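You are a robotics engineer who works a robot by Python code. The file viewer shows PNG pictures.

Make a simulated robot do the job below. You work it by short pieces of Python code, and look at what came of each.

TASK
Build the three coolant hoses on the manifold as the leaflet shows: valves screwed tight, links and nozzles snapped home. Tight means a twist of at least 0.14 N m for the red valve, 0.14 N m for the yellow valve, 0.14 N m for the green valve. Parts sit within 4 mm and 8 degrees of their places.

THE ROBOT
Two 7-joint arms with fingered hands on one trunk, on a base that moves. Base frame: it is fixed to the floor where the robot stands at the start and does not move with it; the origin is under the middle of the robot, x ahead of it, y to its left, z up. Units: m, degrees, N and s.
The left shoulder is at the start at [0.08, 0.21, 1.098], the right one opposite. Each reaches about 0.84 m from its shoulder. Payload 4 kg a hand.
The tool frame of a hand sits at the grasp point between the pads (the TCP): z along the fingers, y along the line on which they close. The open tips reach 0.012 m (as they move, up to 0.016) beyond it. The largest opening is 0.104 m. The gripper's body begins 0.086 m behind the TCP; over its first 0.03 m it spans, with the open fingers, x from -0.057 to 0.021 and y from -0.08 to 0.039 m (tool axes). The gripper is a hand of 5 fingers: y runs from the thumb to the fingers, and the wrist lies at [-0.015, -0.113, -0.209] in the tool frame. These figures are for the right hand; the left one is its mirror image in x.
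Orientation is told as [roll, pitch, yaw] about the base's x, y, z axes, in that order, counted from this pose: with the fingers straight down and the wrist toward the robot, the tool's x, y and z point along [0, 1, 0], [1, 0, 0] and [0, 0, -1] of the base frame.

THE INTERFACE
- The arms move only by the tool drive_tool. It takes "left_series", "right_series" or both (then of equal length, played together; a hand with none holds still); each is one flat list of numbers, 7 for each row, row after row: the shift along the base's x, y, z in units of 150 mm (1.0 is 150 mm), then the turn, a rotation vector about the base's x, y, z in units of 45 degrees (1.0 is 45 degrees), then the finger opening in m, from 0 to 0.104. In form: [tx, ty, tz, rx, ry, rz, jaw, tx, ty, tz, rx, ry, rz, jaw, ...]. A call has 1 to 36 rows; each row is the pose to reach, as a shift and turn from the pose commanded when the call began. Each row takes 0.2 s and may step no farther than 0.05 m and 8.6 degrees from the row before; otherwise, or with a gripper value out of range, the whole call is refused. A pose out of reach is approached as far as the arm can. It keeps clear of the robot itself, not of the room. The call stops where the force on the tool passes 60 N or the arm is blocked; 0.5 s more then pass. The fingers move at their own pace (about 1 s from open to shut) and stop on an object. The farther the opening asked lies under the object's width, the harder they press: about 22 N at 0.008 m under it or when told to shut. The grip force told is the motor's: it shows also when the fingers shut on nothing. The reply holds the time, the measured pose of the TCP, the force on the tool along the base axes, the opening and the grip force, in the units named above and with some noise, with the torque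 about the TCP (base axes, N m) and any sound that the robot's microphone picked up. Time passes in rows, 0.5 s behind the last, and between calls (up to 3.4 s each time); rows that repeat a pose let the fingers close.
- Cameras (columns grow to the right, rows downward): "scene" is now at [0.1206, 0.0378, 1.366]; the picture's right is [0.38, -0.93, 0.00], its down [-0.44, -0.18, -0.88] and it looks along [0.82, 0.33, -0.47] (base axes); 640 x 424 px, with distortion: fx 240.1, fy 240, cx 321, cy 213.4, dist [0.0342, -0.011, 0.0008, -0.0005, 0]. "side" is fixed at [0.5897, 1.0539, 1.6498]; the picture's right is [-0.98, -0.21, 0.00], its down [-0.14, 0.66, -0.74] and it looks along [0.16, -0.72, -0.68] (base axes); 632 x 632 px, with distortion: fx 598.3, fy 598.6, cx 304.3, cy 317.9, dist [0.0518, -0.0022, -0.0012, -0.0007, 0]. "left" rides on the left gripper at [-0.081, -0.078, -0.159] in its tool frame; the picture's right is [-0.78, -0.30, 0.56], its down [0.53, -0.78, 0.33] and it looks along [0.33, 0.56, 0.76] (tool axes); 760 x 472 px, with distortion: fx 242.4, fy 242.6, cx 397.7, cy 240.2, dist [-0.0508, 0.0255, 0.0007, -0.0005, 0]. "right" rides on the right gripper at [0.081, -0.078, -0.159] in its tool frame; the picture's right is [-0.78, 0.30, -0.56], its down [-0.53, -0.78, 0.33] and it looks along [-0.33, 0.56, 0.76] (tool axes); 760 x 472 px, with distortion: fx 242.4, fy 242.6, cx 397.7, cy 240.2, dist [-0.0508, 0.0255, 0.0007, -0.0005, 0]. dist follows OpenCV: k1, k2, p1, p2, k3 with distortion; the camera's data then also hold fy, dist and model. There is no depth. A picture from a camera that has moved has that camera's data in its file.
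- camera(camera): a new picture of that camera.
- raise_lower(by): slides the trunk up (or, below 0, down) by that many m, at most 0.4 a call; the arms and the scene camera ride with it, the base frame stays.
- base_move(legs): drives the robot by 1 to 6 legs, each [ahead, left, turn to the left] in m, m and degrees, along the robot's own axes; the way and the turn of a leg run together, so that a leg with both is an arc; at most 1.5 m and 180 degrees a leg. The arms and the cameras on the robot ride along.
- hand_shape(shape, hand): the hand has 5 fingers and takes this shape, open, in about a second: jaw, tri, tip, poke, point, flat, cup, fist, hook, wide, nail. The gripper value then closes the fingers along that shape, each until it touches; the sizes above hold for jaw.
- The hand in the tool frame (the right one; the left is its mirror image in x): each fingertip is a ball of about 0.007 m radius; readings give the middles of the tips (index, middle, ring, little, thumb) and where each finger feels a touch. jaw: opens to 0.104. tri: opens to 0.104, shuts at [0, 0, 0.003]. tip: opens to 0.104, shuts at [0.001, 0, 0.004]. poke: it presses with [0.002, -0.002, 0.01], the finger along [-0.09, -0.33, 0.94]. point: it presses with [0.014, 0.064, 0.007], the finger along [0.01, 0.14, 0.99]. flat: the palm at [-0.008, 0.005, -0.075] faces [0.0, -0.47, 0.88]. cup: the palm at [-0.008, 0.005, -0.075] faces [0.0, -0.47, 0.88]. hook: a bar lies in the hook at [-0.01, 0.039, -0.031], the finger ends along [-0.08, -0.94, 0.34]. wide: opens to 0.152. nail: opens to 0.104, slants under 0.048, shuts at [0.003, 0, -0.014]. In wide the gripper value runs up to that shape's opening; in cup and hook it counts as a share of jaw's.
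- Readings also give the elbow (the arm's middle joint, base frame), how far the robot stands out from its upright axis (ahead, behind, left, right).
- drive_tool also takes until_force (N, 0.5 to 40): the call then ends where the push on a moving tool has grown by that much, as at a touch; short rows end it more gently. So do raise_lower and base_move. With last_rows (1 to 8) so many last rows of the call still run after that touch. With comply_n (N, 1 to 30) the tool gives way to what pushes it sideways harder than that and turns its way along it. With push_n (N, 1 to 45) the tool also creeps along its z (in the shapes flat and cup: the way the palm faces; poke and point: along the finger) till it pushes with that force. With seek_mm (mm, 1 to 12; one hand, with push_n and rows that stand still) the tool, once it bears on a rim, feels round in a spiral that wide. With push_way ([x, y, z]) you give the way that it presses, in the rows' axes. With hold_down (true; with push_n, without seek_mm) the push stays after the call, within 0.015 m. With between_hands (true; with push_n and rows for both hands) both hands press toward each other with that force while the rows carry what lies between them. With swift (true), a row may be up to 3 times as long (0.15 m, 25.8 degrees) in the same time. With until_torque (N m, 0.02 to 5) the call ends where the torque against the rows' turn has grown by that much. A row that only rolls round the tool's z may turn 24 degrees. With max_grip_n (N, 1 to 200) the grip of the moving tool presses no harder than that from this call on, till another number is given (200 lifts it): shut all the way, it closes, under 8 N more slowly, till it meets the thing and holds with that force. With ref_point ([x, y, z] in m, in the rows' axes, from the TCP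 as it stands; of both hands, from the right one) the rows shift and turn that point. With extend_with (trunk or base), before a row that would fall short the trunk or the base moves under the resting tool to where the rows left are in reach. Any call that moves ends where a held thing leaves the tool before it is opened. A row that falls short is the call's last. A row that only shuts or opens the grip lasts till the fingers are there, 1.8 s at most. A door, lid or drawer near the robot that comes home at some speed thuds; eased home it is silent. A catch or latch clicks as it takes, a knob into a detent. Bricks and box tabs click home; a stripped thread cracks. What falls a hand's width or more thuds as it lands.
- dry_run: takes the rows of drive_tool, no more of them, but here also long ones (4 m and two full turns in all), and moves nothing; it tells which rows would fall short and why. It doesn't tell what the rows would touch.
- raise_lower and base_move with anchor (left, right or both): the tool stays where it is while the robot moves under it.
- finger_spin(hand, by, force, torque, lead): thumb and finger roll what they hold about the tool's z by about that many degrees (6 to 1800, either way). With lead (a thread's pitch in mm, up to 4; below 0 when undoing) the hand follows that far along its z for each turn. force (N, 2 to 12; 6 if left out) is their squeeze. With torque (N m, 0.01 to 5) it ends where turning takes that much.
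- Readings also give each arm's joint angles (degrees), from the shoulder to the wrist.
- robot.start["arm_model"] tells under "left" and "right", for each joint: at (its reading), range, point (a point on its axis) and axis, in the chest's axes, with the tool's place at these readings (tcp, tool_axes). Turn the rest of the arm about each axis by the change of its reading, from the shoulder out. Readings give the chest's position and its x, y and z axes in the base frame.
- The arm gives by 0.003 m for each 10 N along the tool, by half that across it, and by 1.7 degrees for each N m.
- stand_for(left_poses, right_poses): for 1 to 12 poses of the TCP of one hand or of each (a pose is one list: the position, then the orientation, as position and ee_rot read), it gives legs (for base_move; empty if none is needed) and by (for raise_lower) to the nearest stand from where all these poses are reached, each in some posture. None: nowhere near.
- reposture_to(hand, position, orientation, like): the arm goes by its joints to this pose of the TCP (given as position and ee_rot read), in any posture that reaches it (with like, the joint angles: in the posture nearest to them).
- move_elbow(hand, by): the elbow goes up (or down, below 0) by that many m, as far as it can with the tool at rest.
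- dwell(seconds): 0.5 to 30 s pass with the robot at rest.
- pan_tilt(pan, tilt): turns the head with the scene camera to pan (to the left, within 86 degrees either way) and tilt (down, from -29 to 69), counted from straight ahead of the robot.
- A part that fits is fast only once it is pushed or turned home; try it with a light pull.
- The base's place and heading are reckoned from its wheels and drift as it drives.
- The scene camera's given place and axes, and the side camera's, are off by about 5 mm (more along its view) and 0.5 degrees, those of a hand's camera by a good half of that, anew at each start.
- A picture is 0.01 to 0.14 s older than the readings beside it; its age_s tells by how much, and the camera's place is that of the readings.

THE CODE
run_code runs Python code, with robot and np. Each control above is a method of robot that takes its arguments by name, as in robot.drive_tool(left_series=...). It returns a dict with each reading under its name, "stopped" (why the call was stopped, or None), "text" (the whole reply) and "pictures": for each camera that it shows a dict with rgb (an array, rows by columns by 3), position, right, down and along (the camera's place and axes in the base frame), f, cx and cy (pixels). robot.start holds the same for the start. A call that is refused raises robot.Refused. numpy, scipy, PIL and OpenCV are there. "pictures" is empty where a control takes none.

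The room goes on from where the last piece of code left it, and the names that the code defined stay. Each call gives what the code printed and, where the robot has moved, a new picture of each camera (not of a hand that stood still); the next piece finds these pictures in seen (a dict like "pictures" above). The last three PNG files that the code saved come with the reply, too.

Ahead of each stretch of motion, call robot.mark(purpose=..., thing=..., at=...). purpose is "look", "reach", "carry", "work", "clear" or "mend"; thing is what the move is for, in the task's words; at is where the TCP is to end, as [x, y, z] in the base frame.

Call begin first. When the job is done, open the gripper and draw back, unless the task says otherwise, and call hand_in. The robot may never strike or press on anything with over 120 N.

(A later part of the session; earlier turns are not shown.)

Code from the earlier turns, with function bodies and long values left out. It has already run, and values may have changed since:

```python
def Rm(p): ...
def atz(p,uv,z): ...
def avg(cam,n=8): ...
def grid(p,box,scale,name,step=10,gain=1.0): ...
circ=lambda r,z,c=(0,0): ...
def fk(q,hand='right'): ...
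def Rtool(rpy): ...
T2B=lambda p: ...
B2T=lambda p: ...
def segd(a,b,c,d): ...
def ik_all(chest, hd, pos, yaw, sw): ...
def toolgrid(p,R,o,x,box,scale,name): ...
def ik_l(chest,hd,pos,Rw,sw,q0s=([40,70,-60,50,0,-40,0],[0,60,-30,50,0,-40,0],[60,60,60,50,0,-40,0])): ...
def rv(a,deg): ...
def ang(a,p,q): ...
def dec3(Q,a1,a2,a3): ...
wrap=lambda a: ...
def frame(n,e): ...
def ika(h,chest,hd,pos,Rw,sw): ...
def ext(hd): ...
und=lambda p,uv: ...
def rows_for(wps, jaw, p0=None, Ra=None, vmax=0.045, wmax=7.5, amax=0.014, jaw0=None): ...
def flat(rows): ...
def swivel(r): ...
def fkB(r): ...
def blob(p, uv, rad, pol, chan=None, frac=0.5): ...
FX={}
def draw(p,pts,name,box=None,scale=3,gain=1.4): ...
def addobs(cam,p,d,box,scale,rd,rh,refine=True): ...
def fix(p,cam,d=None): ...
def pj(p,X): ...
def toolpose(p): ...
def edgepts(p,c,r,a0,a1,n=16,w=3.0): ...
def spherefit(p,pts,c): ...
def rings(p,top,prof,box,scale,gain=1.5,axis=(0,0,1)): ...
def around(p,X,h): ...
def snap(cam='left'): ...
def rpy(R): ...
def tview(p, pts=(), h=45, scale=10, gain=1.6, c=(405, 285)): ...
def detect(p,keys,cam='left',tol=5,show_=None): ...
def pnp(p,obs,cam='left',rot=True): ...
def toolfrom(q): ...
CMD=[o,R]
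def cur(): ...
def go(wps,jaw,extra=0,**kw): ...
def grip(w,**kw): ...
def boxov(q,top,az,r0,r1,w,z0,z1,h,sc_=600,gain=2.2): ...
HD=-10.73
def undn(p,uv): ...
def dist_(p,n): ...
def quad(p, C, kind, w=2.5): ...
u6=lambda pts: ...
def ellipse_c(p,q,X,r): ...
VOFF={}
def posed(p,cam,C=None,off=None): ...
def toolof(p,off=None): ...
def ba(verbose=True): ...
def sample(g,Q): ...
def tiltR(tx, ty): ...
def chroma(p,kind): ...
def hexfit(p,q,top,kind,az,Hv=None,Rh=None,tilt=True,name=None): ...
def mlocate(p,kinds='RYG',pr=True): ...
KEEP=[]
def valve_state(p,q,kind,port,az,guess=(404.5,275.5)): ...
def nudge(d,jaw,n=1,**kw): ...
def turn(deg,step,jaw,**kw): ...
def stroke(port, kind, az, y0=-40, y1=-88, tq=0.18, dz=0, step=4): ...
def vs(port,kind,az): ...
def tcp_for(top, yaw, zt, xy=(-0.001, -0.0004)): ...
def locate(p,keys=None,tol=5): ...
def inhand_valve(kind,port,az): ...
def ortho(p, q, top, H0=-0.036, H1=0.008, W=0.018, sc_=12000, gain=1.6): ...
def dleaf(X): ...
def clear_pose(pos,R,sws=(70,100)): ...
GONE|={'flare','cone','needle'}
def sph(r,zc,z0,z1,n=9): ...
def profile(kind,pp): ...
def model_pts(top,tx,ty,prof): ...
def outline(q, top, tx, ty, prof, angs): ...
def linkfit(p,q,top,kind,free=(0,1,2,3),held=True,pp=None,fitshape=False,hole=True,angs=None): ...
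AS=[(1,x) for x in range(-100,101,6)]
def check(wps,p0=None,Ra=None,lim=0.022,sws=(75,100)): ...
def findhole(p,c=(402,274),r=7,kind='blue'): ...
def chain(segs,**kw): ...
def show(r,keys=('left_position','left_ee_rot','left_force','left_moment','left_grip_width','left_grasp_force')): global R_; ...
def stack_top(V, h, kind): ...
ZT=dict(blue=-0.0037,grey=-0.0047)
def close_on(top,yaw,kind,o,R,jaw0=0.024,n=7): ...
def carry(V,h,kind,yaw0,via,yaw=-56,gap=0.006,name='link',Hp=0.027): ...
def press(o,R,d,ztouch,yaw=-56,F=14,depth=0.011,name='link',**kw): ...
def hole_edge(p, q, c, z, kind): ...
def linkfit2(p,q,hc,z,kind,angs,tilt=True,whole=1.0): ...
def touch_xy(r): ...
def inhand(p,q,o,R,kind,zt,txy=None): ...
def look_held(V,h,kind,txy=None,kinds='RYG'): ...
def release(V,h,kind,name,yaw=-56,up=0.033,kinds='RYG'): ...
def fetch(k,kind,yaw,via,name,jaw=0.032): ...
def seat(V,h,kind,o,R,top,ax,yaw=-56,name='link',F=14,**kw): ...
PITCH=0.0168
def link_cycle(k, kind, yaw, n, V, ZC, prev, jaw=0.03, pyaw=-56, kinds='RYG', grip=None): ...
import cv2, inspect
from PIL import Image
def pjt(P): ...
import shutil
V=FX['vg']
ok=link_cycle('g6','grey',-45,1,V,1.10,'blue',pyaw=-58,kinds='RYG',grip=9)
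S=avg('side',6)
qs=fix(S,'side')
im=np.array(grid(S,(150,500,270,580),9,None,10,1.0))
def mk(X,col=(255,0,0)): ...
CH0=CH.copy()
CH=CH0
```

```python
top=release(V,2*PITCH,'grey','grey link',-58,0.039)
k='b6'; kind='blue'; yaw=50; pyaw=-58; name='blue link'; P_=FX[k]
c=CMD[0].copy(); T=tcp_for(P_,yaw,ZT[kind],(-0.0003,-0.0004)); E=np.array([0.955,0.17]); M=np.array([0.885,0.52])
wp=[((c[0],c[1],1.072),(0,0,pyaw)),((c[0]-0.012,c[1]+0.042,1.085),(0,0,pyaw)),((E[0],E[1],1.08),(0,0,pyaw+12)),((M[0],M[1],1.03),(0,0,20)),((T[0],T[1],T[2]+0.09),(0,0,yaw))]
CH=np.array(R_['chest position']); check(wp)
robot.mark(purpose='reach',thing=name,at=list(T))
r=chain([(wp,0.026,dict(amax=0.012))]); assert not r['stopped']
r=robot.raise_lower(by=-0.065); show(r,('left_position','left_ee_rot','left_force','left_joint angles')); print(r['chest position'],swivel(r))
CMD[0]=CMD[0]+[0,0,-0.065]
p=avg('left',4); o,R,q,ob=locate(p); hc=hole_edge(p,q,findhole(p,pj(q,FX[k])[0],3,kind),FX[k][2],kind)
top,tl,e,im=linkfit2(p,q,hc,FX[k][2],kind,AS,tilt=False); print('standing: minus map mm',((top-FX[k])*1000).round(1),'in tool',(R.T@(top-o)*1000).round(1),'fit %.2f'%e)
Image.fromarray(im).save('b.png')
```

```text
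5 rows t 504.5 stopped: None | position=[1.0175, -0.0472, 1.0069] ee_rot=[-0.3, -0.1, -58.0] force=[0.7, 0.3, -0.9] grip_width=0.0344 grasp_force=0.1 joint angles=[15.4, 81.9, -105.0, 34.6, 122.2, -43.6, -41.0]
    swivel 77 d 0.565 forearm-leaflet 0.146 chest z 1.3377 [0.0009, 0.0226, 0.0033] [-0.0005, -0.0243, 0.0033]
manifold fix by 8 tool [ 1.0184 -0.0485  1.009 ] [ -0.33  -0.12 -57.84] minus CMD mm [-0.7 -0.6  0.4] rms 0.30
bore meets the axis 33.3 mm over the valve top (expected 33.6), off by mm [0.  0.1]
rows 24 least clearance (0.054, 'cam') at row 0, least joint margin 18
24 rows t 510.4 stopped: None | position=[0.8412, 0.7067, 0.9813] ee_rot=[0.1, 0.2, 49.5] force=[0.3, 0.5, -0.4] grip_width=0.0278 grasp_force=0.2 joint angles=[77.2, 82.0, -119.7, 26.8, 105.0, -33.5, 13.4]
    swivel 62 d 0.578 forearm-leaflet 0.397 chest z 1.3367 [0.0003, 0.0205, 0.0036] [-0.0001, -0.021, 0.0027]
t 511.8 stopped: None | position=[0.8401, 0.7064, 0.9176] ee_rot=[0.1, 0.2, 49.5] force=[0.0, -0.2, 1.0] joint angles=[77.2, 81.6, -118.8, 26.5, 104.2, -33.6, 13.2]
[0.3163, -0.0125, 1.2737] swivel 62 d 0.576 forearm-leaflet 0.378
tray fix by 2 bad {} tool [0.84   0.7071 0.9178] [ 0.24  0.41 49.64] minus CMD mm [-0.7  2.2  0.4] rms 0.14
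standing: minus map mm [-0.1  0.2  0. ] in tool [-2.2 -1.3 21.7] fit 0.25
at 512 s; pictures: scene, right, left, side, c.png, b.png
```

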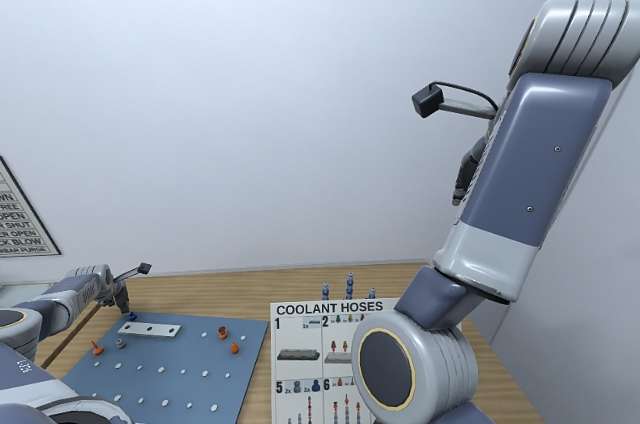

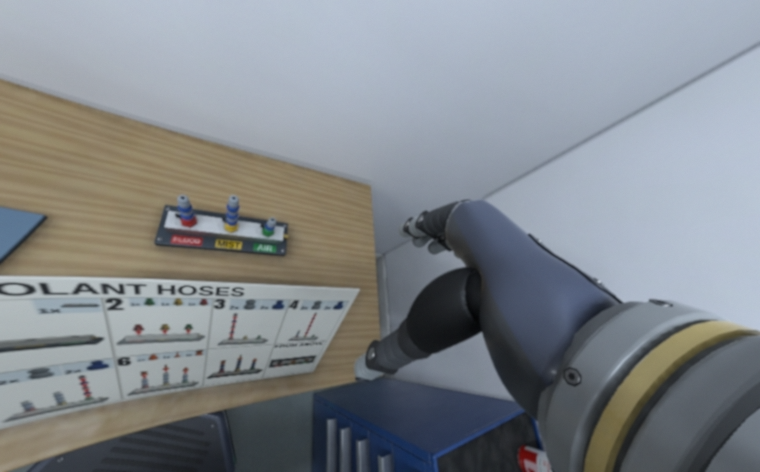

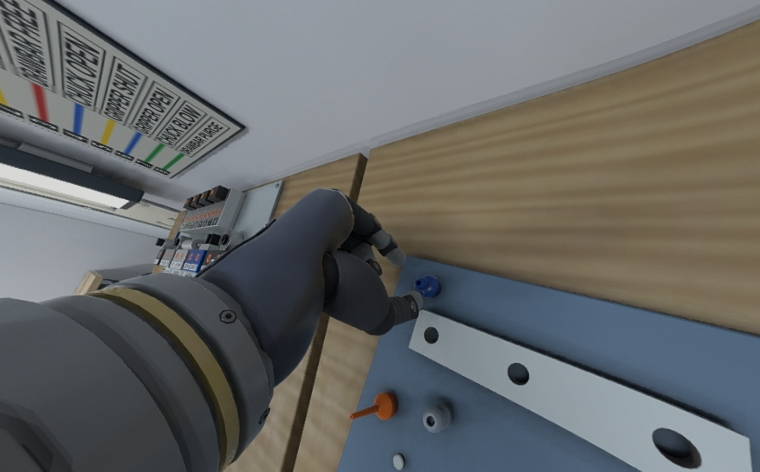

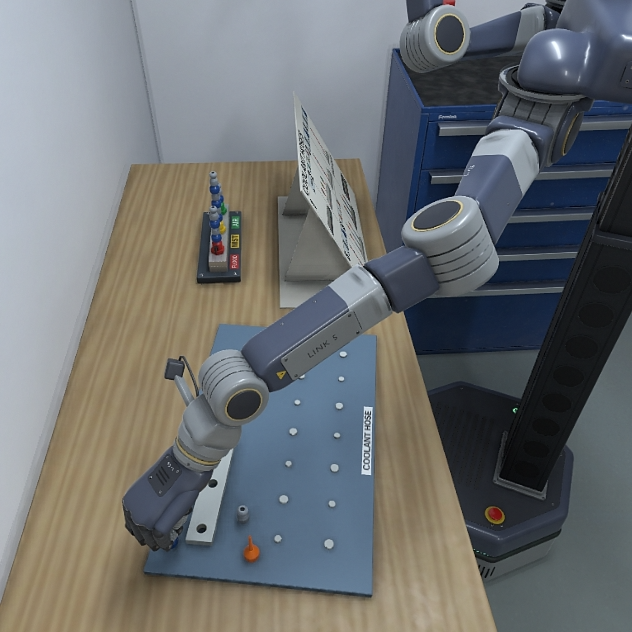

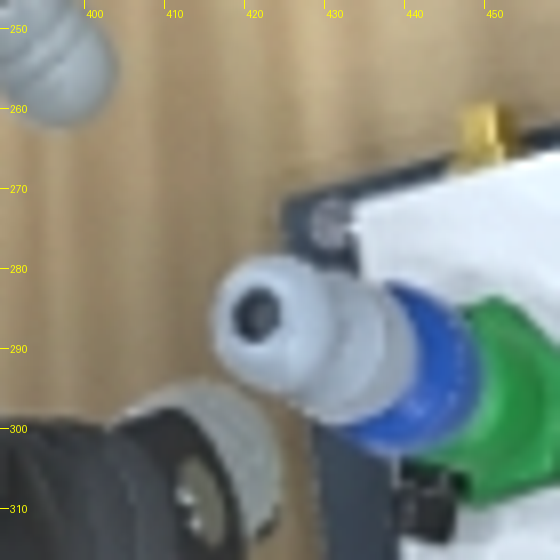

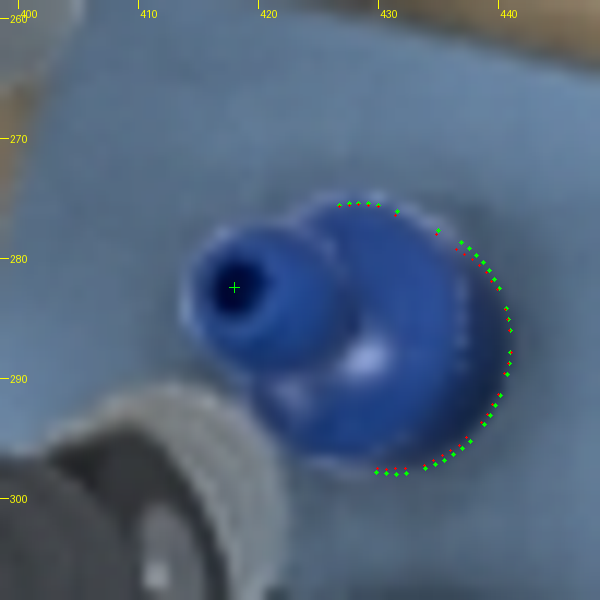

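```python
Ln=avg('left',8); VOFF[id(Ln)]=VOFF[id(p)]; KEEP.append(Ln); Sn=avg('side',6); SCn=avg('scene',6)
CH=np.array(r['chest position'])
CMD[0]=o.copy(); CMD[1]=R.copy(); T=tcp_for(top,yaw,ZT[kind],(-0.0003,-0.0004))
r=chain([([((T[0],T[1],T[2]+0.012),(0,0,yaw)),(T,(0,0,yaw))],0.026,dict(amax=0.008,vmax=0.012)),(None,0.0,{})],max_grip_n=7); GONE.add(k); txy=touch_xy(r)
p=avg('left',3); o,R,q,ob=locate(p); top,ax,im2=inhand(p,q,o,R,kind,ZT[kind],txy); Image.fromarray(np.hstack([im,im2])).save('b.png')
CMD[0]=o.copy(); CMD[1]=R.copy(); assert abs(txy[0]+0.0005)<0.0018 and ax[2]>np.cos(np.radians(7))
h=2*PITCH; zc=1.10
inn=[((M[0],M[1],1.01),(0,0,20)),((E[0],E[1],zc),(0,0,pyaw+8)),((V[0]-0.012,V[1]+0.042,zc),(0,0,pyaw)),((V[0]+.0005,V[1]+.001,zc-0.035),(0,0,pyaw))]
r=carry(V,h,kind,yaw,inn,yaw=pyaw,name=name); assert not r['stopped']
o,R,top,ax=look_held(V,h,kind,(txy+touch_xy(r))/2,'RYG'); assert ax[2]>np.cos(np.radians(5))
ok=seat(V,h,kind,o,R,top,ax,pyaw,name,F=12); print(ok)
```

```text
5 rows t 515.2 stopped: None | position=[0.8399, 0.7047, 0.892] ee_rot=[-0.2, 0.0, 50.2] force=[0.3, 0.2, 1.2] grip_width=0.0105 grasp_force=6.8 joint angles=[75.9, 78.0, -117.9, 23.4, 103.3, -31.4, 12.7]
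    ['left_touch: [[-0.0016, 0.0061, 0.0054], -, -, -, [-0.0013, -0.0073, 0.0036]]']
    swivel 65 d 0.581 forearm-leaflet 0.370 chest z 1.2736 [-0.0017, 0.0102, 0.0035] [0.0006, -0.0114, 0.0019]
tray fix by 1 bad {} tool [0.8402 0.705  0.8915] [-0.11  0.01 50.19] minus CMD mm [-0.5 -0.1 -0.9] rms 0.02
top px [400.  275.2] top in tool mm [-1.1  0.  -4.9] socket in tool [-0.2 -0.3 17.1] tilt [ 2.  -0.8] fit 0.14 touch [-1.4 -0.6]
rows 26 least clearance (0.047, 'cam') at row 25, least joint margin 18
26 rows t 521.7 stopped: None | position=[1.0183, -0.0472, 1.0063] ee_rot=[0.2, -0.2, -58.2] force=[-0.4, -0.1, -0.7] grip_width=0.0098 grasp_force=7.0 joint angles=[17.9, 86.3, -96.8, 39.3, 112.9, -50.0, -34.5]
    ['left_touch: [[-0.0011, 0.0062, 0.0036], -, -, -, [-0.0009, -0.0076, 0.003]]']
    swivel 84 d 0.554 forearm-leaflet 0.121 chest z 1.2728 [-0.0003, 0.0098, 0.004] [-0.0005, -0.0118, 0.0025]
manifold fix by 8 tool [ 1.0194 -0.0492  1.0069] [  0.2   -0.23 -58.14] minus CMD mm [ 1.8 -2.6 -0.6] rms 0.34
top px [399.2 275. ] top in tool mm [-0.8  0.2 -5.5] socket in tool [-1.5 -1.9 16.4] tilt [ 4.3 -3.6] fit 0.30 touch [-1.2 -0.6]
socket minus axis mm [ 0.3 -1. ] top minus axis [ 1.9 -2.4 34.2]
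Traceback (most recent call last):
  File "code92", line 10, in <module>
    o,R,top,ax=look_held(V,h,kind,(txy+touch_xy(r))/2,'RYG'); assert ax[2]>np.cos(np.radians(5))
                                                                     ^^^^^^^^^^^^^^^^^^^^^^^^^^^
AssertionError
at 522 s; pictures: scene, left, side, b.png, a.png
```

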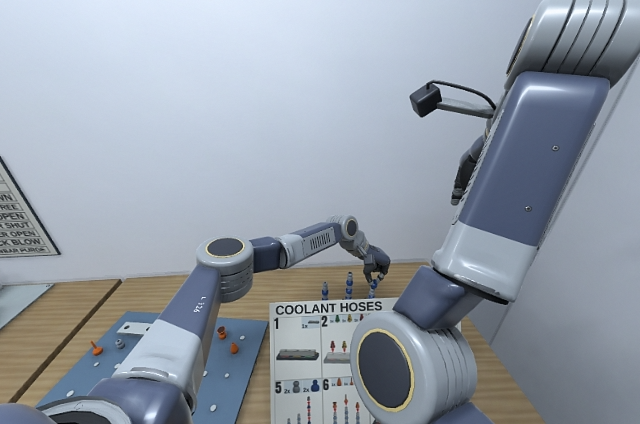

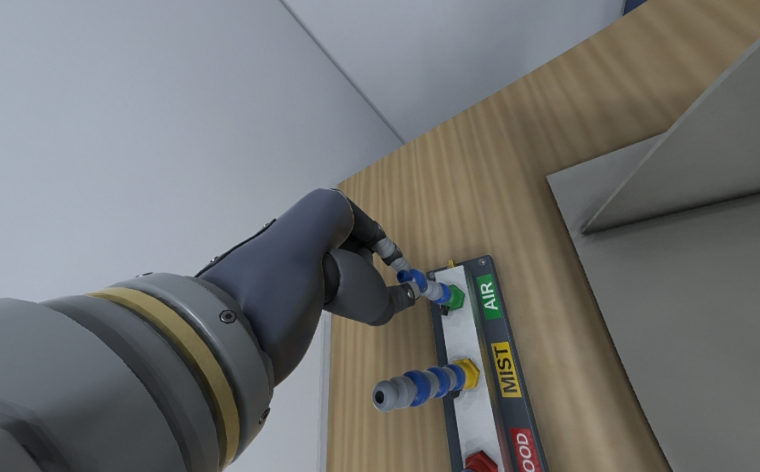

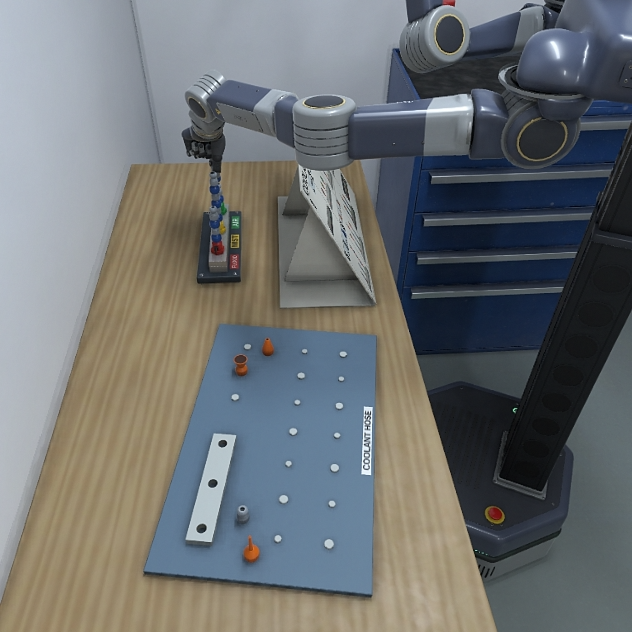

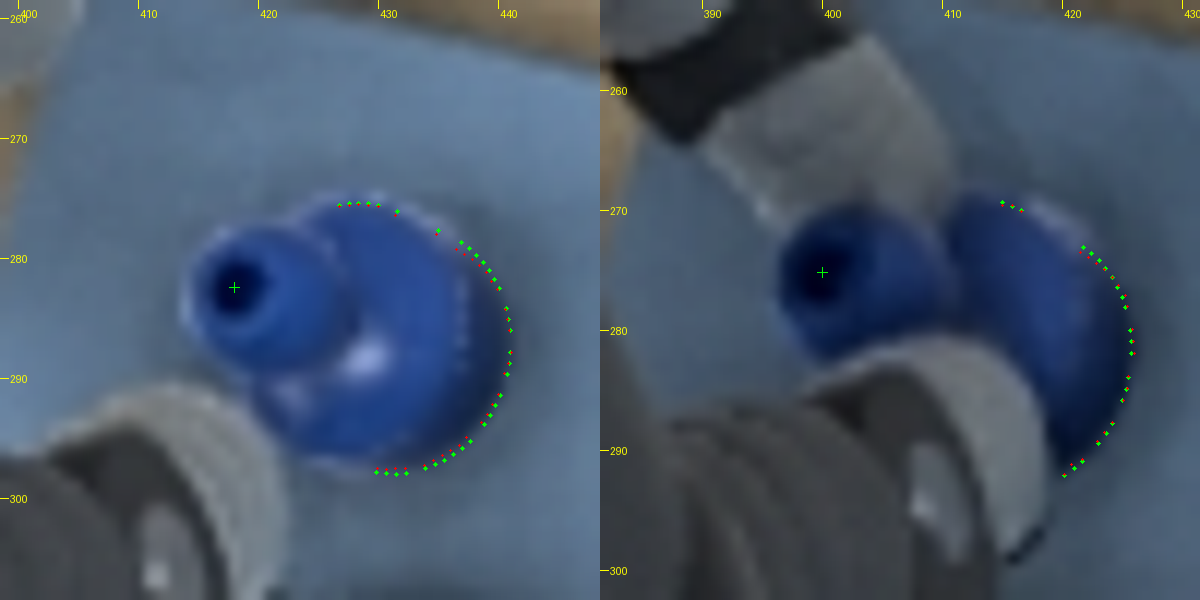

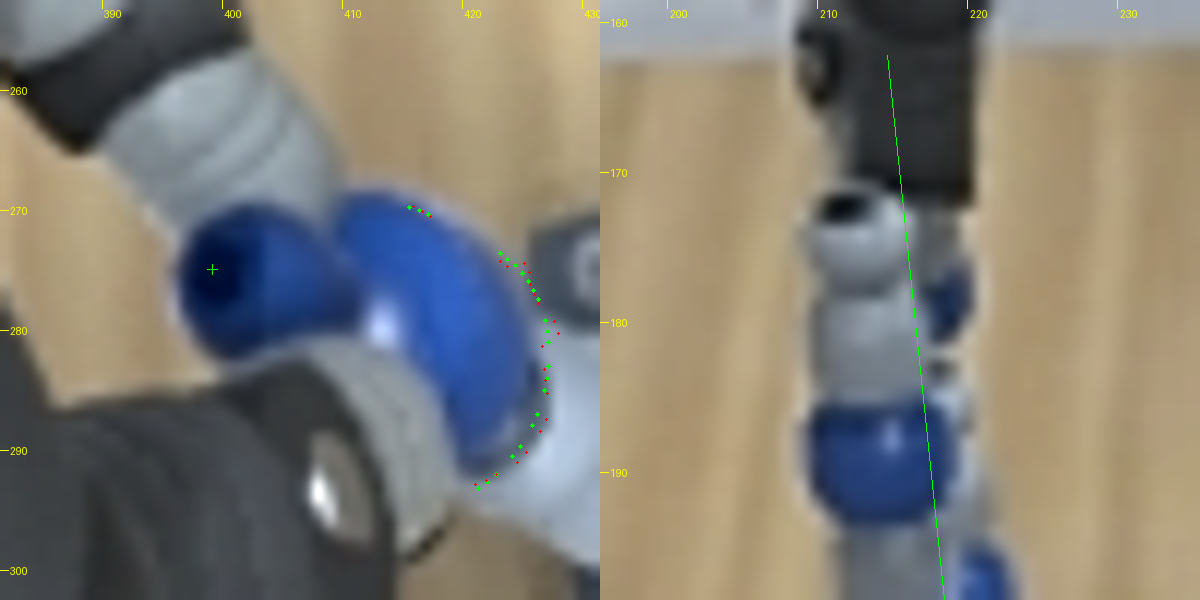

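```python
top=o+R@np.array([-0.0009,-0.0002,-0.0050]); bot=o+R@np.array([-0.0002,-0.0007,0.017]); ax=(top-bot)/np.linalg.norm(top-bot)
print(((bot-V)*1000).round(1),ax)
ok=seat(V,h,kind,o,R,top,ax,pyaw,name,F=12); print(ok)
```

```text
[ 2.  -1.4 45.3] [-0.0202 -0.0345  0.9992]
12 rows t 524.6 stopped: stopped in row 12 (left hand): the force on the tool changed by as much as was asked; the commanded pose now lies on the row's line, as far along as the tool got | position=[1.0164, -0.0457, 0.9892] ee_rot=[-0.4, -0.5, -57.5] force=[-1.3, 0.8, 3.1] grip_width=0.0097 grasp_force=7.5 joint angles=[18.1, 84.8, -97.9, 39.1, 113.8, -48.2, -35.0]
    ['left_touch: [[-0.0013, 0.0046, 0.0041], -, -, -, [-0.0007, -0.0081, 0.0035]]', 'heard: snap']
    swivel 84 d 0.555 forearm-leaflet 0.109 chest z 1.2724 [-0.0006, 0.0093, 0.0032] [-0.0005, -0.0118, 0.0025]
    CMD reset to the reading
SNAP expected seat z 0.9899
True
at 525 s; pictures: scene, left, side
```

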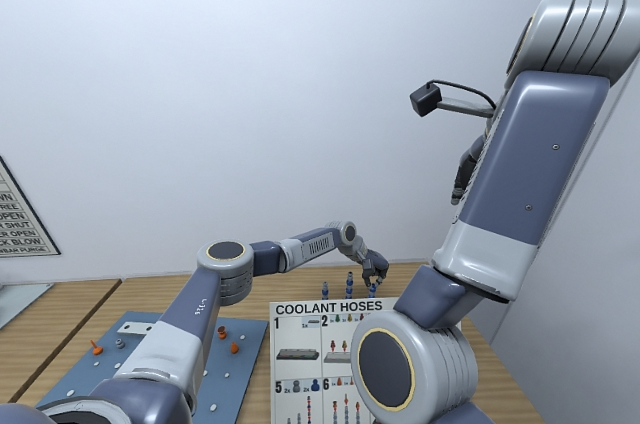

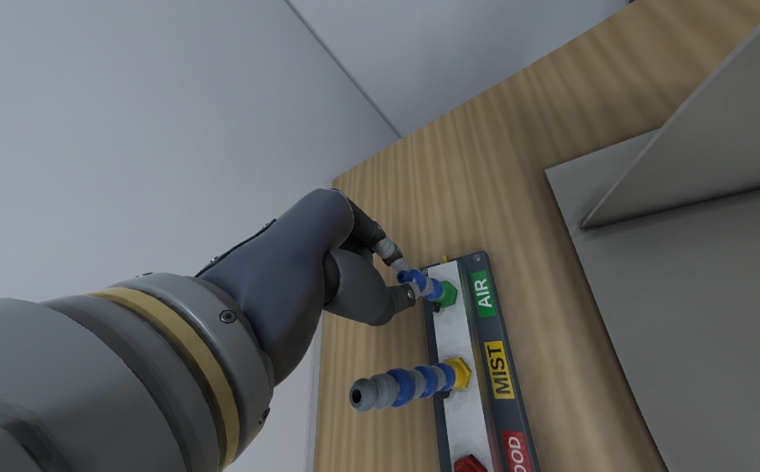

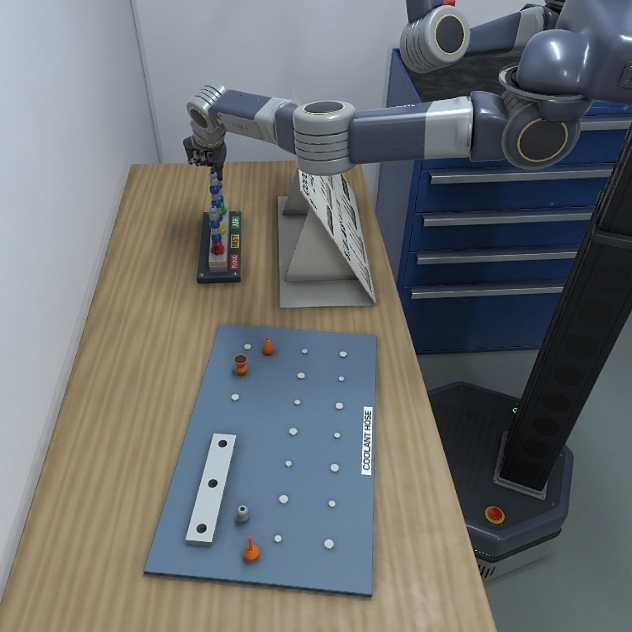

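```python
print(R_['left_fingertips'])
S=avg('side',8); S2=avg('scene',8); Rr_=avg('right',8)
o,R=np.array(R_['left_position']),Rtool(R_['left_ee_rot'])
ims=[]
for pic,cam,hw,sc in ((S,'side',35,10),(S2,'scene',25,14)):
    qs=fix(pic,cam); box=around(qs,o+[0,0,0.03],hw); im=np.array(grid(pic,box,sc,None,10,1.7))
    for X in R_['left_fingertips']:
        uv=(pj(qs,o+R@np.array(X))[0]-box[:2]+.5)*sc; cv2.circle(im,tuple(int(v) for v in uv),3,(255,0,0),-1)
    for y in (-0.03,0,0.03):
        uv=(pj(qs,np.array([o+R@np.array([x,y,-0.031]) for x in (0.0,0.055)]))-box[:2]+.5)*sc
        cv2.line(im,tuple(int(v) for v in uv[0]),tuple(int(v) for v in uv[1]),{-0.03:(0,255,0),0:(255,255,0),0.03:(0,255,255)}[y],1)
    ims.append(im)
Image.fromarray(np.hstack(ims)).save('a.png')
Image.fromarray(np.array(grid(Rr_,(130,60,330,260),4,None,20,1.3))).save('b.png')
d=FX['needle'][:2]-FX['g7'][:2]
for yaw in (-25,-20,-15,-10,0,20,45,60):
    ey=np.array([np.cos(np.radians(yaw)),np.sin(np.radians(yaw))]); ex=np.array([-ey[1],ey[0]])
    x=ika('left',CH,HD,tcp_for(FX['g7'],yaw,-0.008),Rtool([0,0,yaw]),80)
    print(yaw,round(d@ex,4),round(d@ey,4),None if x is None else (x['q'].round(0),round(x['d'],3)))
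```

```text
[[-0.0006, 0.0093, 0.0032], [0.0078, -0.003, -0.0586], [0.0249, -0.005, -0.0655], [0.0362, -0.0065, -0.0697], [-0.0005, -0.0118, 0.0025]]
-25 0.0314 -0.0432 None
-20 0.035 -0.0403 (array([  80.,   73., -101.,    3.,  138.,  -73.,  -97.]), np.float64(0.599))
-15 0.0384 -0.0371 (array([  86.,   74., -102.,   15.,  137.,  -66.,  -89.]), np.float64(0.589))
-10 0.0415 -0.0336 (array([  90.,   74., -104.,   23.,  135.,  -60.,  -82.]), np.float64(0.58))
0 0.0467 -0.0259 (array([  95.,   75., -105.,   35.,  130.,  -49.,  -68.]), np.float64(0.561))
20 0.0528 -0.0083 (array([ 101.,   76., -107.,   50.,  110.,  -34.,  -31.]), np.float64(0.528))
45 0.0513 0.0147 (array([ 101.,   77., -109.,   60.,   68.,  -33.,   30.]), np.float64(0.499))
60 0.0458 0.0275 (array([  99.,   77., -110.,   62.,   53.,  -41.,   58.]), np.float64(0.492))
at 525 s; pictures: a.png, b.png
```

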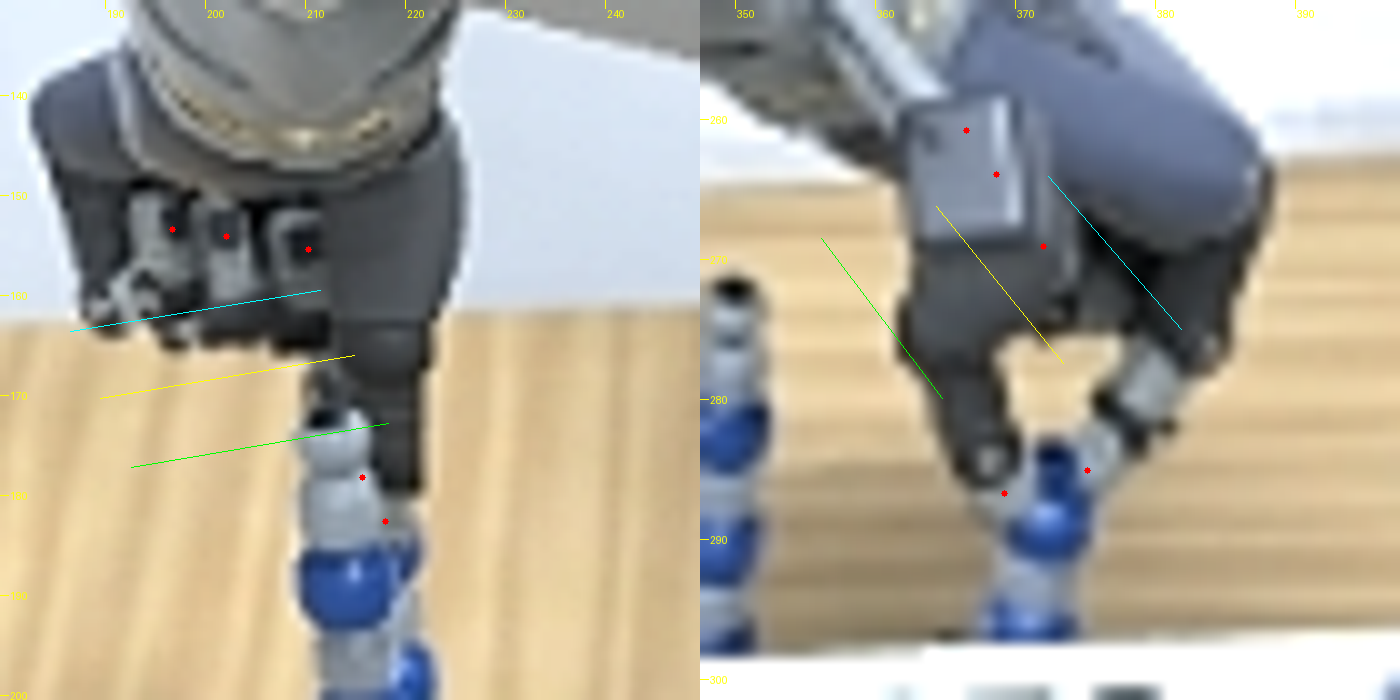

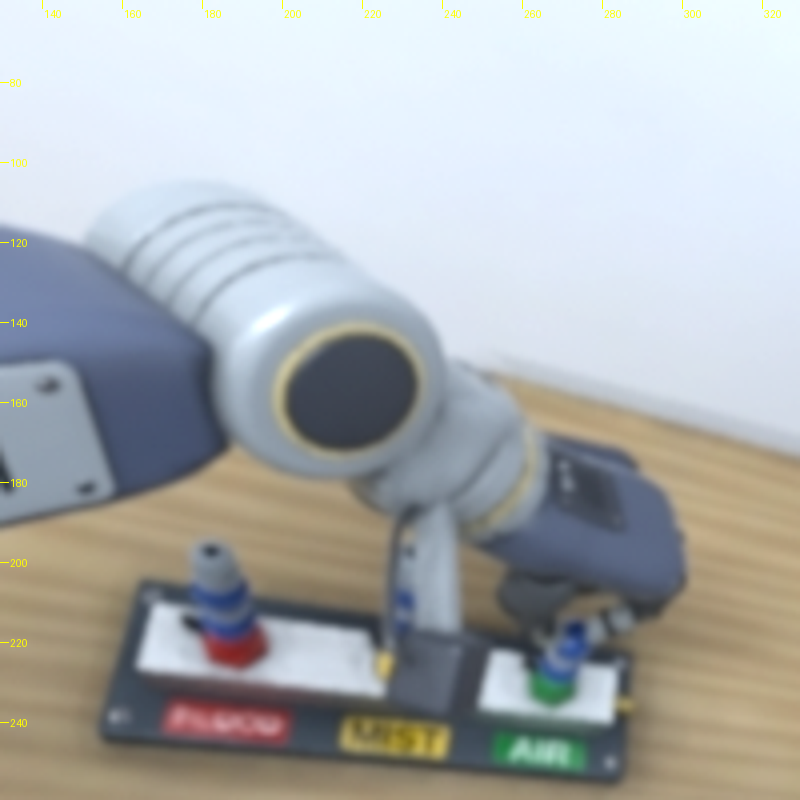

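```python
CH=np.array(R_['chest position'])
ok=link_cycle('g7','grey',-12,3,V,1.10,'blue',pyaw=-58,kinds='RYG',grip=9)
print(ok)
```

```text
5 rows t 526.9 stopped: None | position=[1.0164, -0.046, 1.0243] ee_rot=[-0.3, 0.1, -58.1] force=[0.2, 0.5, 0.6] grip_width=0.0365 grasp_force=0.1 joint angles=[18.6, 88.2, -96.3, 40.5, 113.0, -51.9, -33.0]
    swivel 84 d 0.552 forearm-leaflet 0.134 chest z 1.2734 [-0.0008, 0.0241, 0.0031] [-0.0001, -0.024, 0.0032]
manifold fix by 4 tool [ 1.0178 -0.047   1.025 ] [ -0.23  -0.06 -58.02] minus CMD mm [0.3 0.6 0.1] rms 0.24
bore meets the axis 49.5 mm over the valve top (expected 50.4), off by mm [0.  0.1]
rows 23 least clearance (0.065, 'cam') at row 0, least joint margin 10
23 rows t 532.0 stopped: None | position=[0.7532, 0.652, 0.8862] ee_rot=[0.1, 0.0, -11.8] force=[-0.1, -0.8, 0.4] grip_width=0.0313 grasp_force=0.1 joint angles=[89.4, 72.2, -90.1, 21.2, 122.0, -63.5, -83.0]
    swivel 93 d 0.583 forearm-leaflet 0.418 chest z 1.2736 [0.0, 0.0223, 0.004] [-0.0006, -0.0228, 0.0034]
tray fix by 9 bad {} tool [0.7533 0.6536 0.8871] [  0.12   0.22 -11.81] minus CMD mm [-1.5  2.7 -1. ] rms 0.20
standing: minus map mm [ 0.2 -0.1  0. ] in tool [-2.6  1.8 -9.1] fit 0.18
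2 rows t 533.8 stopped: None | position=[0.7533, 0.6509, 0.8888] ee_rot=[0.2, 0.1, -11.8] force=[-0.7, -0.7, 1.7] grip_width=0.0093 grasp_force=7.3 joint angles=[90.1, 72.2, -90.4, 23.0, 121.6, -62.9, -81.9]
    ['left_touch: [[0.0007, 0.0082, 0.0053], -, -, -, [-0.001, -0.0061, 0.0038]]']
    swivel 94 d 0.581 forearm-leaflet 0.423 chest z 1.2736 [-0.0014, 0.0114, 0.0042] [-0.0003, -0.0123, 0.0025]
tray fix by 8 bad {} tool [0.7543 0.6508 0.8886] [  0.22   0.23 -11.77] minus CMD mm [-0.7 -0.   0.5] rms 0.27
top px [396.5 273.9] top in tool mm [-0.1  1.  -8. ] socket in tool [-0.2  1.1 14. ] tilt [-0.1  0.2] fit 0.07 touch [-0.2  1. ]
rows 23 least clearance (0.055, 'cam') at row 22, least joint margin 10
24 rows t 539.1 stopped: None | position=[1.0175, -0.0474, 1.019] ee_rot=[-0.3, -0.3, -58.4] force=[-0.4, -0.2, -0.7] grip_width=0.01 grasp_force=7.6 joint angles=[18.1, 88.0, -96.5, 39.5, 114.0, -51.7, -34.3]
    ['left_touch: [[0.0, 0.0079, 0.0036], -, -, -, [0.0001, -0.0062, 0.0044]]']
    swivel 83 d 0.553 forearm-leaflet 0.129 chest z 1.2698 [-0.0014, 0.0114, 0.0042] [0.0, -0.0113, 0.0022]
manifold fix by 4 tool [ 1.019  -0.0494  1.0207] [ -0.19  -0.39 -58.4 ] minus CMD mm [ 1.4 -2.8  0.7] rms 0.15
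top px [395.7 273.7] top in tool mm [ 0.2  1.2 -8.6] socket in tool [ 0.4  0.8 13.4] tilt [-0.  -0.6] fit 0.17 touch [-0.1  1. ]
socket minus axis mm [ 2.9 -2.6] top minus axis [ 2.9 -2.9 34.3]
11 rows t 541.7 stopped: stopped in row 10 (left hand): the force on the tool changed by as much as was asked; the commanded pose now lies on the row's line, as far along as the tool got | position=[1.0155, -0.0449, 1.0052] ee_rot=[-0.2, -0.4, -57.8] force=[-2.0, 0.2, 2.6] grip_width=0.0115 grasp_force=6.9 joint angles=[18.7, 87.0, -98.5, 40.6, 114.6, -49.3, -33.9]
    ['left_touch: [[-0.0001, 0.0071, 0.005], -, -, -, [-0.0002, -0.0064, 0.0038]]', 'heard: snap']
    swivel 82 d 0.552 forearm-leaflet 0.120 chest z 1.2692 [-0.0014, 0.0104, 0.003] [-0.0012, -0.0109, 0.0028]
    CMD reset to the reading
SNAP expected seat z 1.0031
True
at 542 s; pictures: scene, left, side, c.png, b.png, a.png
```

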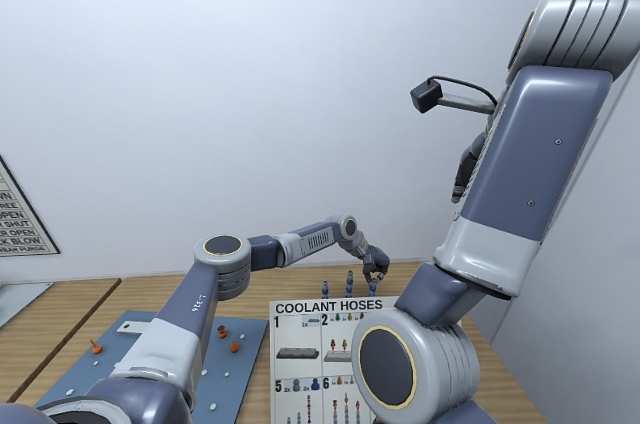

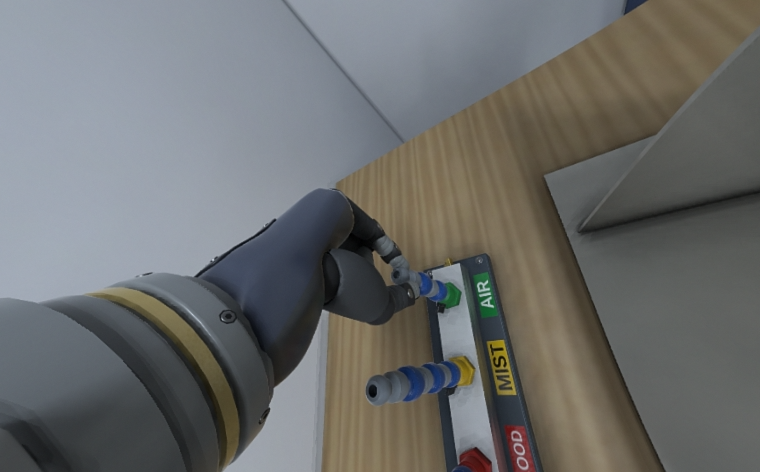

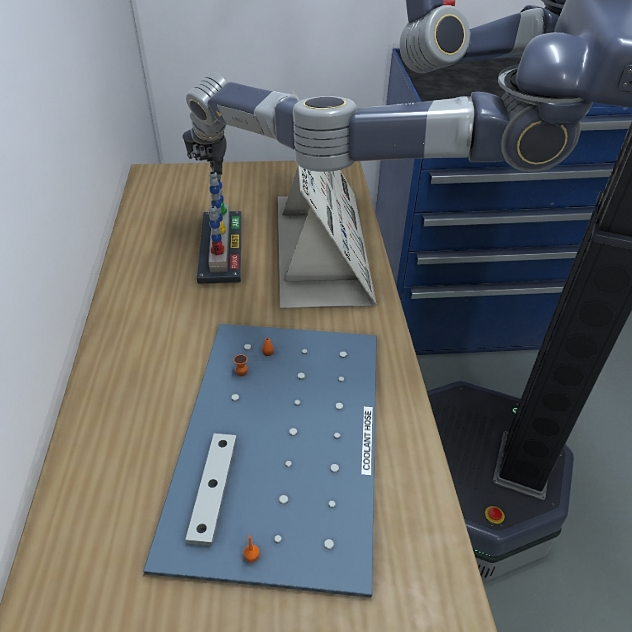

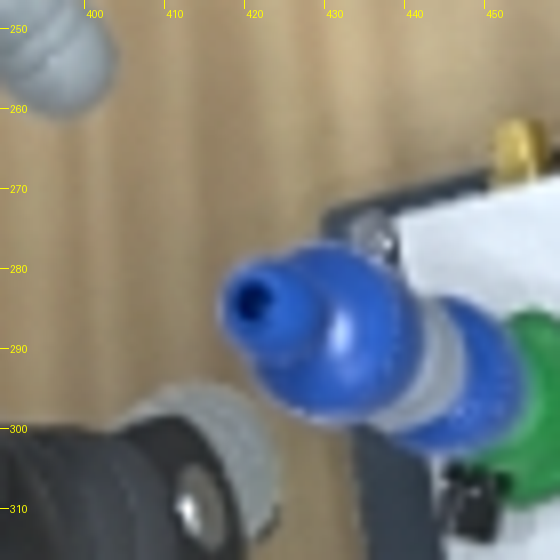

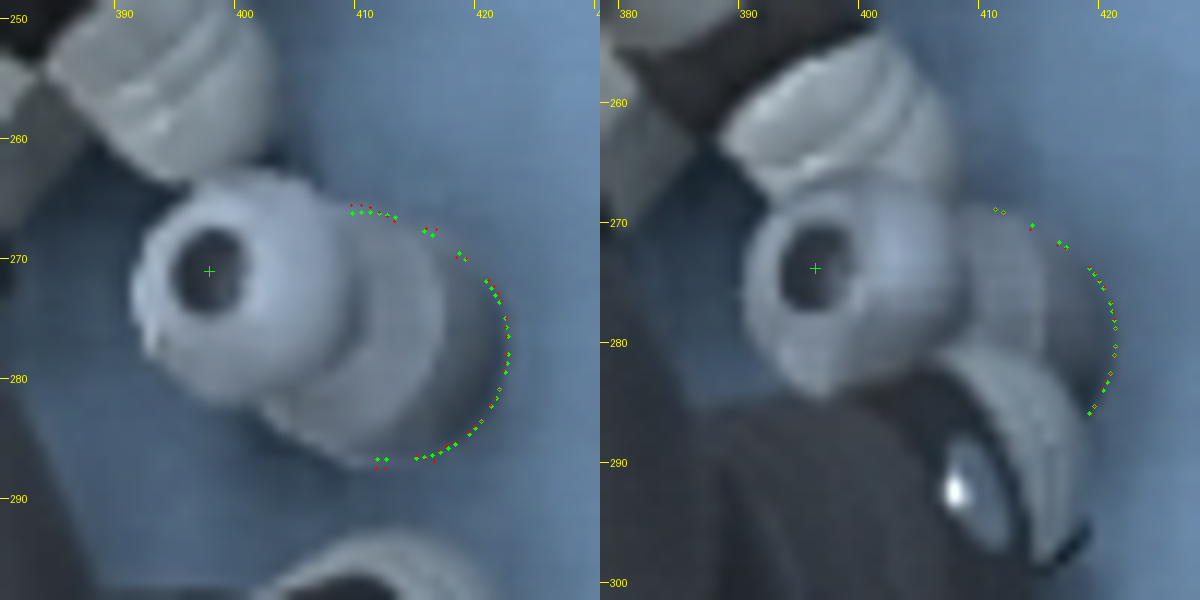

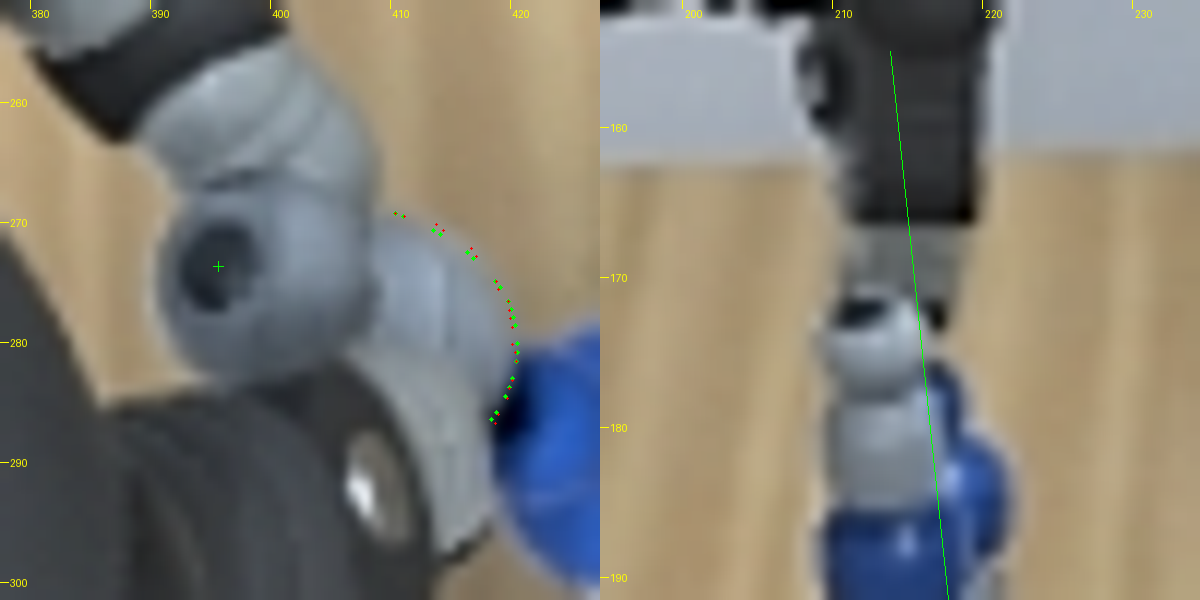

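```python
def best_views(k,n=4):
    out=[]
    for i,p in enumerate(KEEP):
        if p['rgb'].shape[1]!=760 or 'f32' not in p: continue
        try: q=posed(p,'left')
        except Exception: continue
        X=FX[k]-[0,0,0.015]; v=X-q['position']
        if v@q['along']<0.03: continue
        uv=pj(q,X)[0]
        if not(20<uv[0]<740 and 20<uv[1]<452): continue
        c=p['f32'][int(uv[1])-2:int(uv[1])+3,int(uv[0])-2:int(uv[0])+3].mean((0,1))
        if c[0]<1.7*c[2] or c[0]<1.35*c[1]: continue
        out.append((round(float(v@q['along']),3),i,round(float(np.degrees(np.arctan2(-v[2],np.hypot(v[0],v[1])))))))
    return sorted(out)
for k in ('flare','cone','needle'): print(k,best_views(k))
```

```text
flare [(0.178, 36, 59), (0.179, 35, 60), (0.185, 39, 50), (0.186, 40, 50), (0.212, 25, 42), (0.213, 24, 42), (0.215, 23, 42), (0.231, 30, 43), (0.231, 31, 44), (0.261, 52, 36), (0.262, 51, 36), (0.27, 47, 35), (0.27, 48, 35), (0.301, 72, 28), (0.302, 71, 28)]
cone [(0.152, 36, 77), (0.153, 35, 77), (0.162, 39, 44), (0.163, 40, 44), (0.2, 25, 52), (0.212, 44, 51), (0.214, 43, 51), (0.218, 30, 39), (0.218, 31, 40), (0.249, 51, 34), (0.249, 52, 34), (0.257, 47, 34), (0.257, 48, 34), (0.289, 71, 27), (0.289, 72, 27)]
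needle [(0.173, 72, 41), (0.173, 77, 43), (0.179, 80, 49), (0.181, 81, 49), (0.192, 75, 48), (0.192, 76, 48), (0.217, 8, 48)]
at 542 s; pictures: none, as the robot has not moved
```

```python
SCn=avg('scene',12); Sn=avg('side',12)
for k,ids,nm,H0 in (('flare',(39,24,72),'a.png',-0.046),('cone',(39,31,72),'b.png',-0.046),('needle',(72,77,81),'c.png',-0.062)):
    ims=[ortho(KEEP[i],posed(KEEP[i],'left'),FX[k],H0=H0,H1=0.012,W=0.016,sc_=10000,gain=1.3) for i in ids]
    ims.append(ortho(Sn,fix(Sn,'side'),FX[k],H0=H0,H1=0.012,W=0.016,sc_=10000,gain=1.3))
    Image.fromarray(np.hstack(ims)).save(nm)
```

```text
at 542 s; pictures: a.png, b.png, c.png
```

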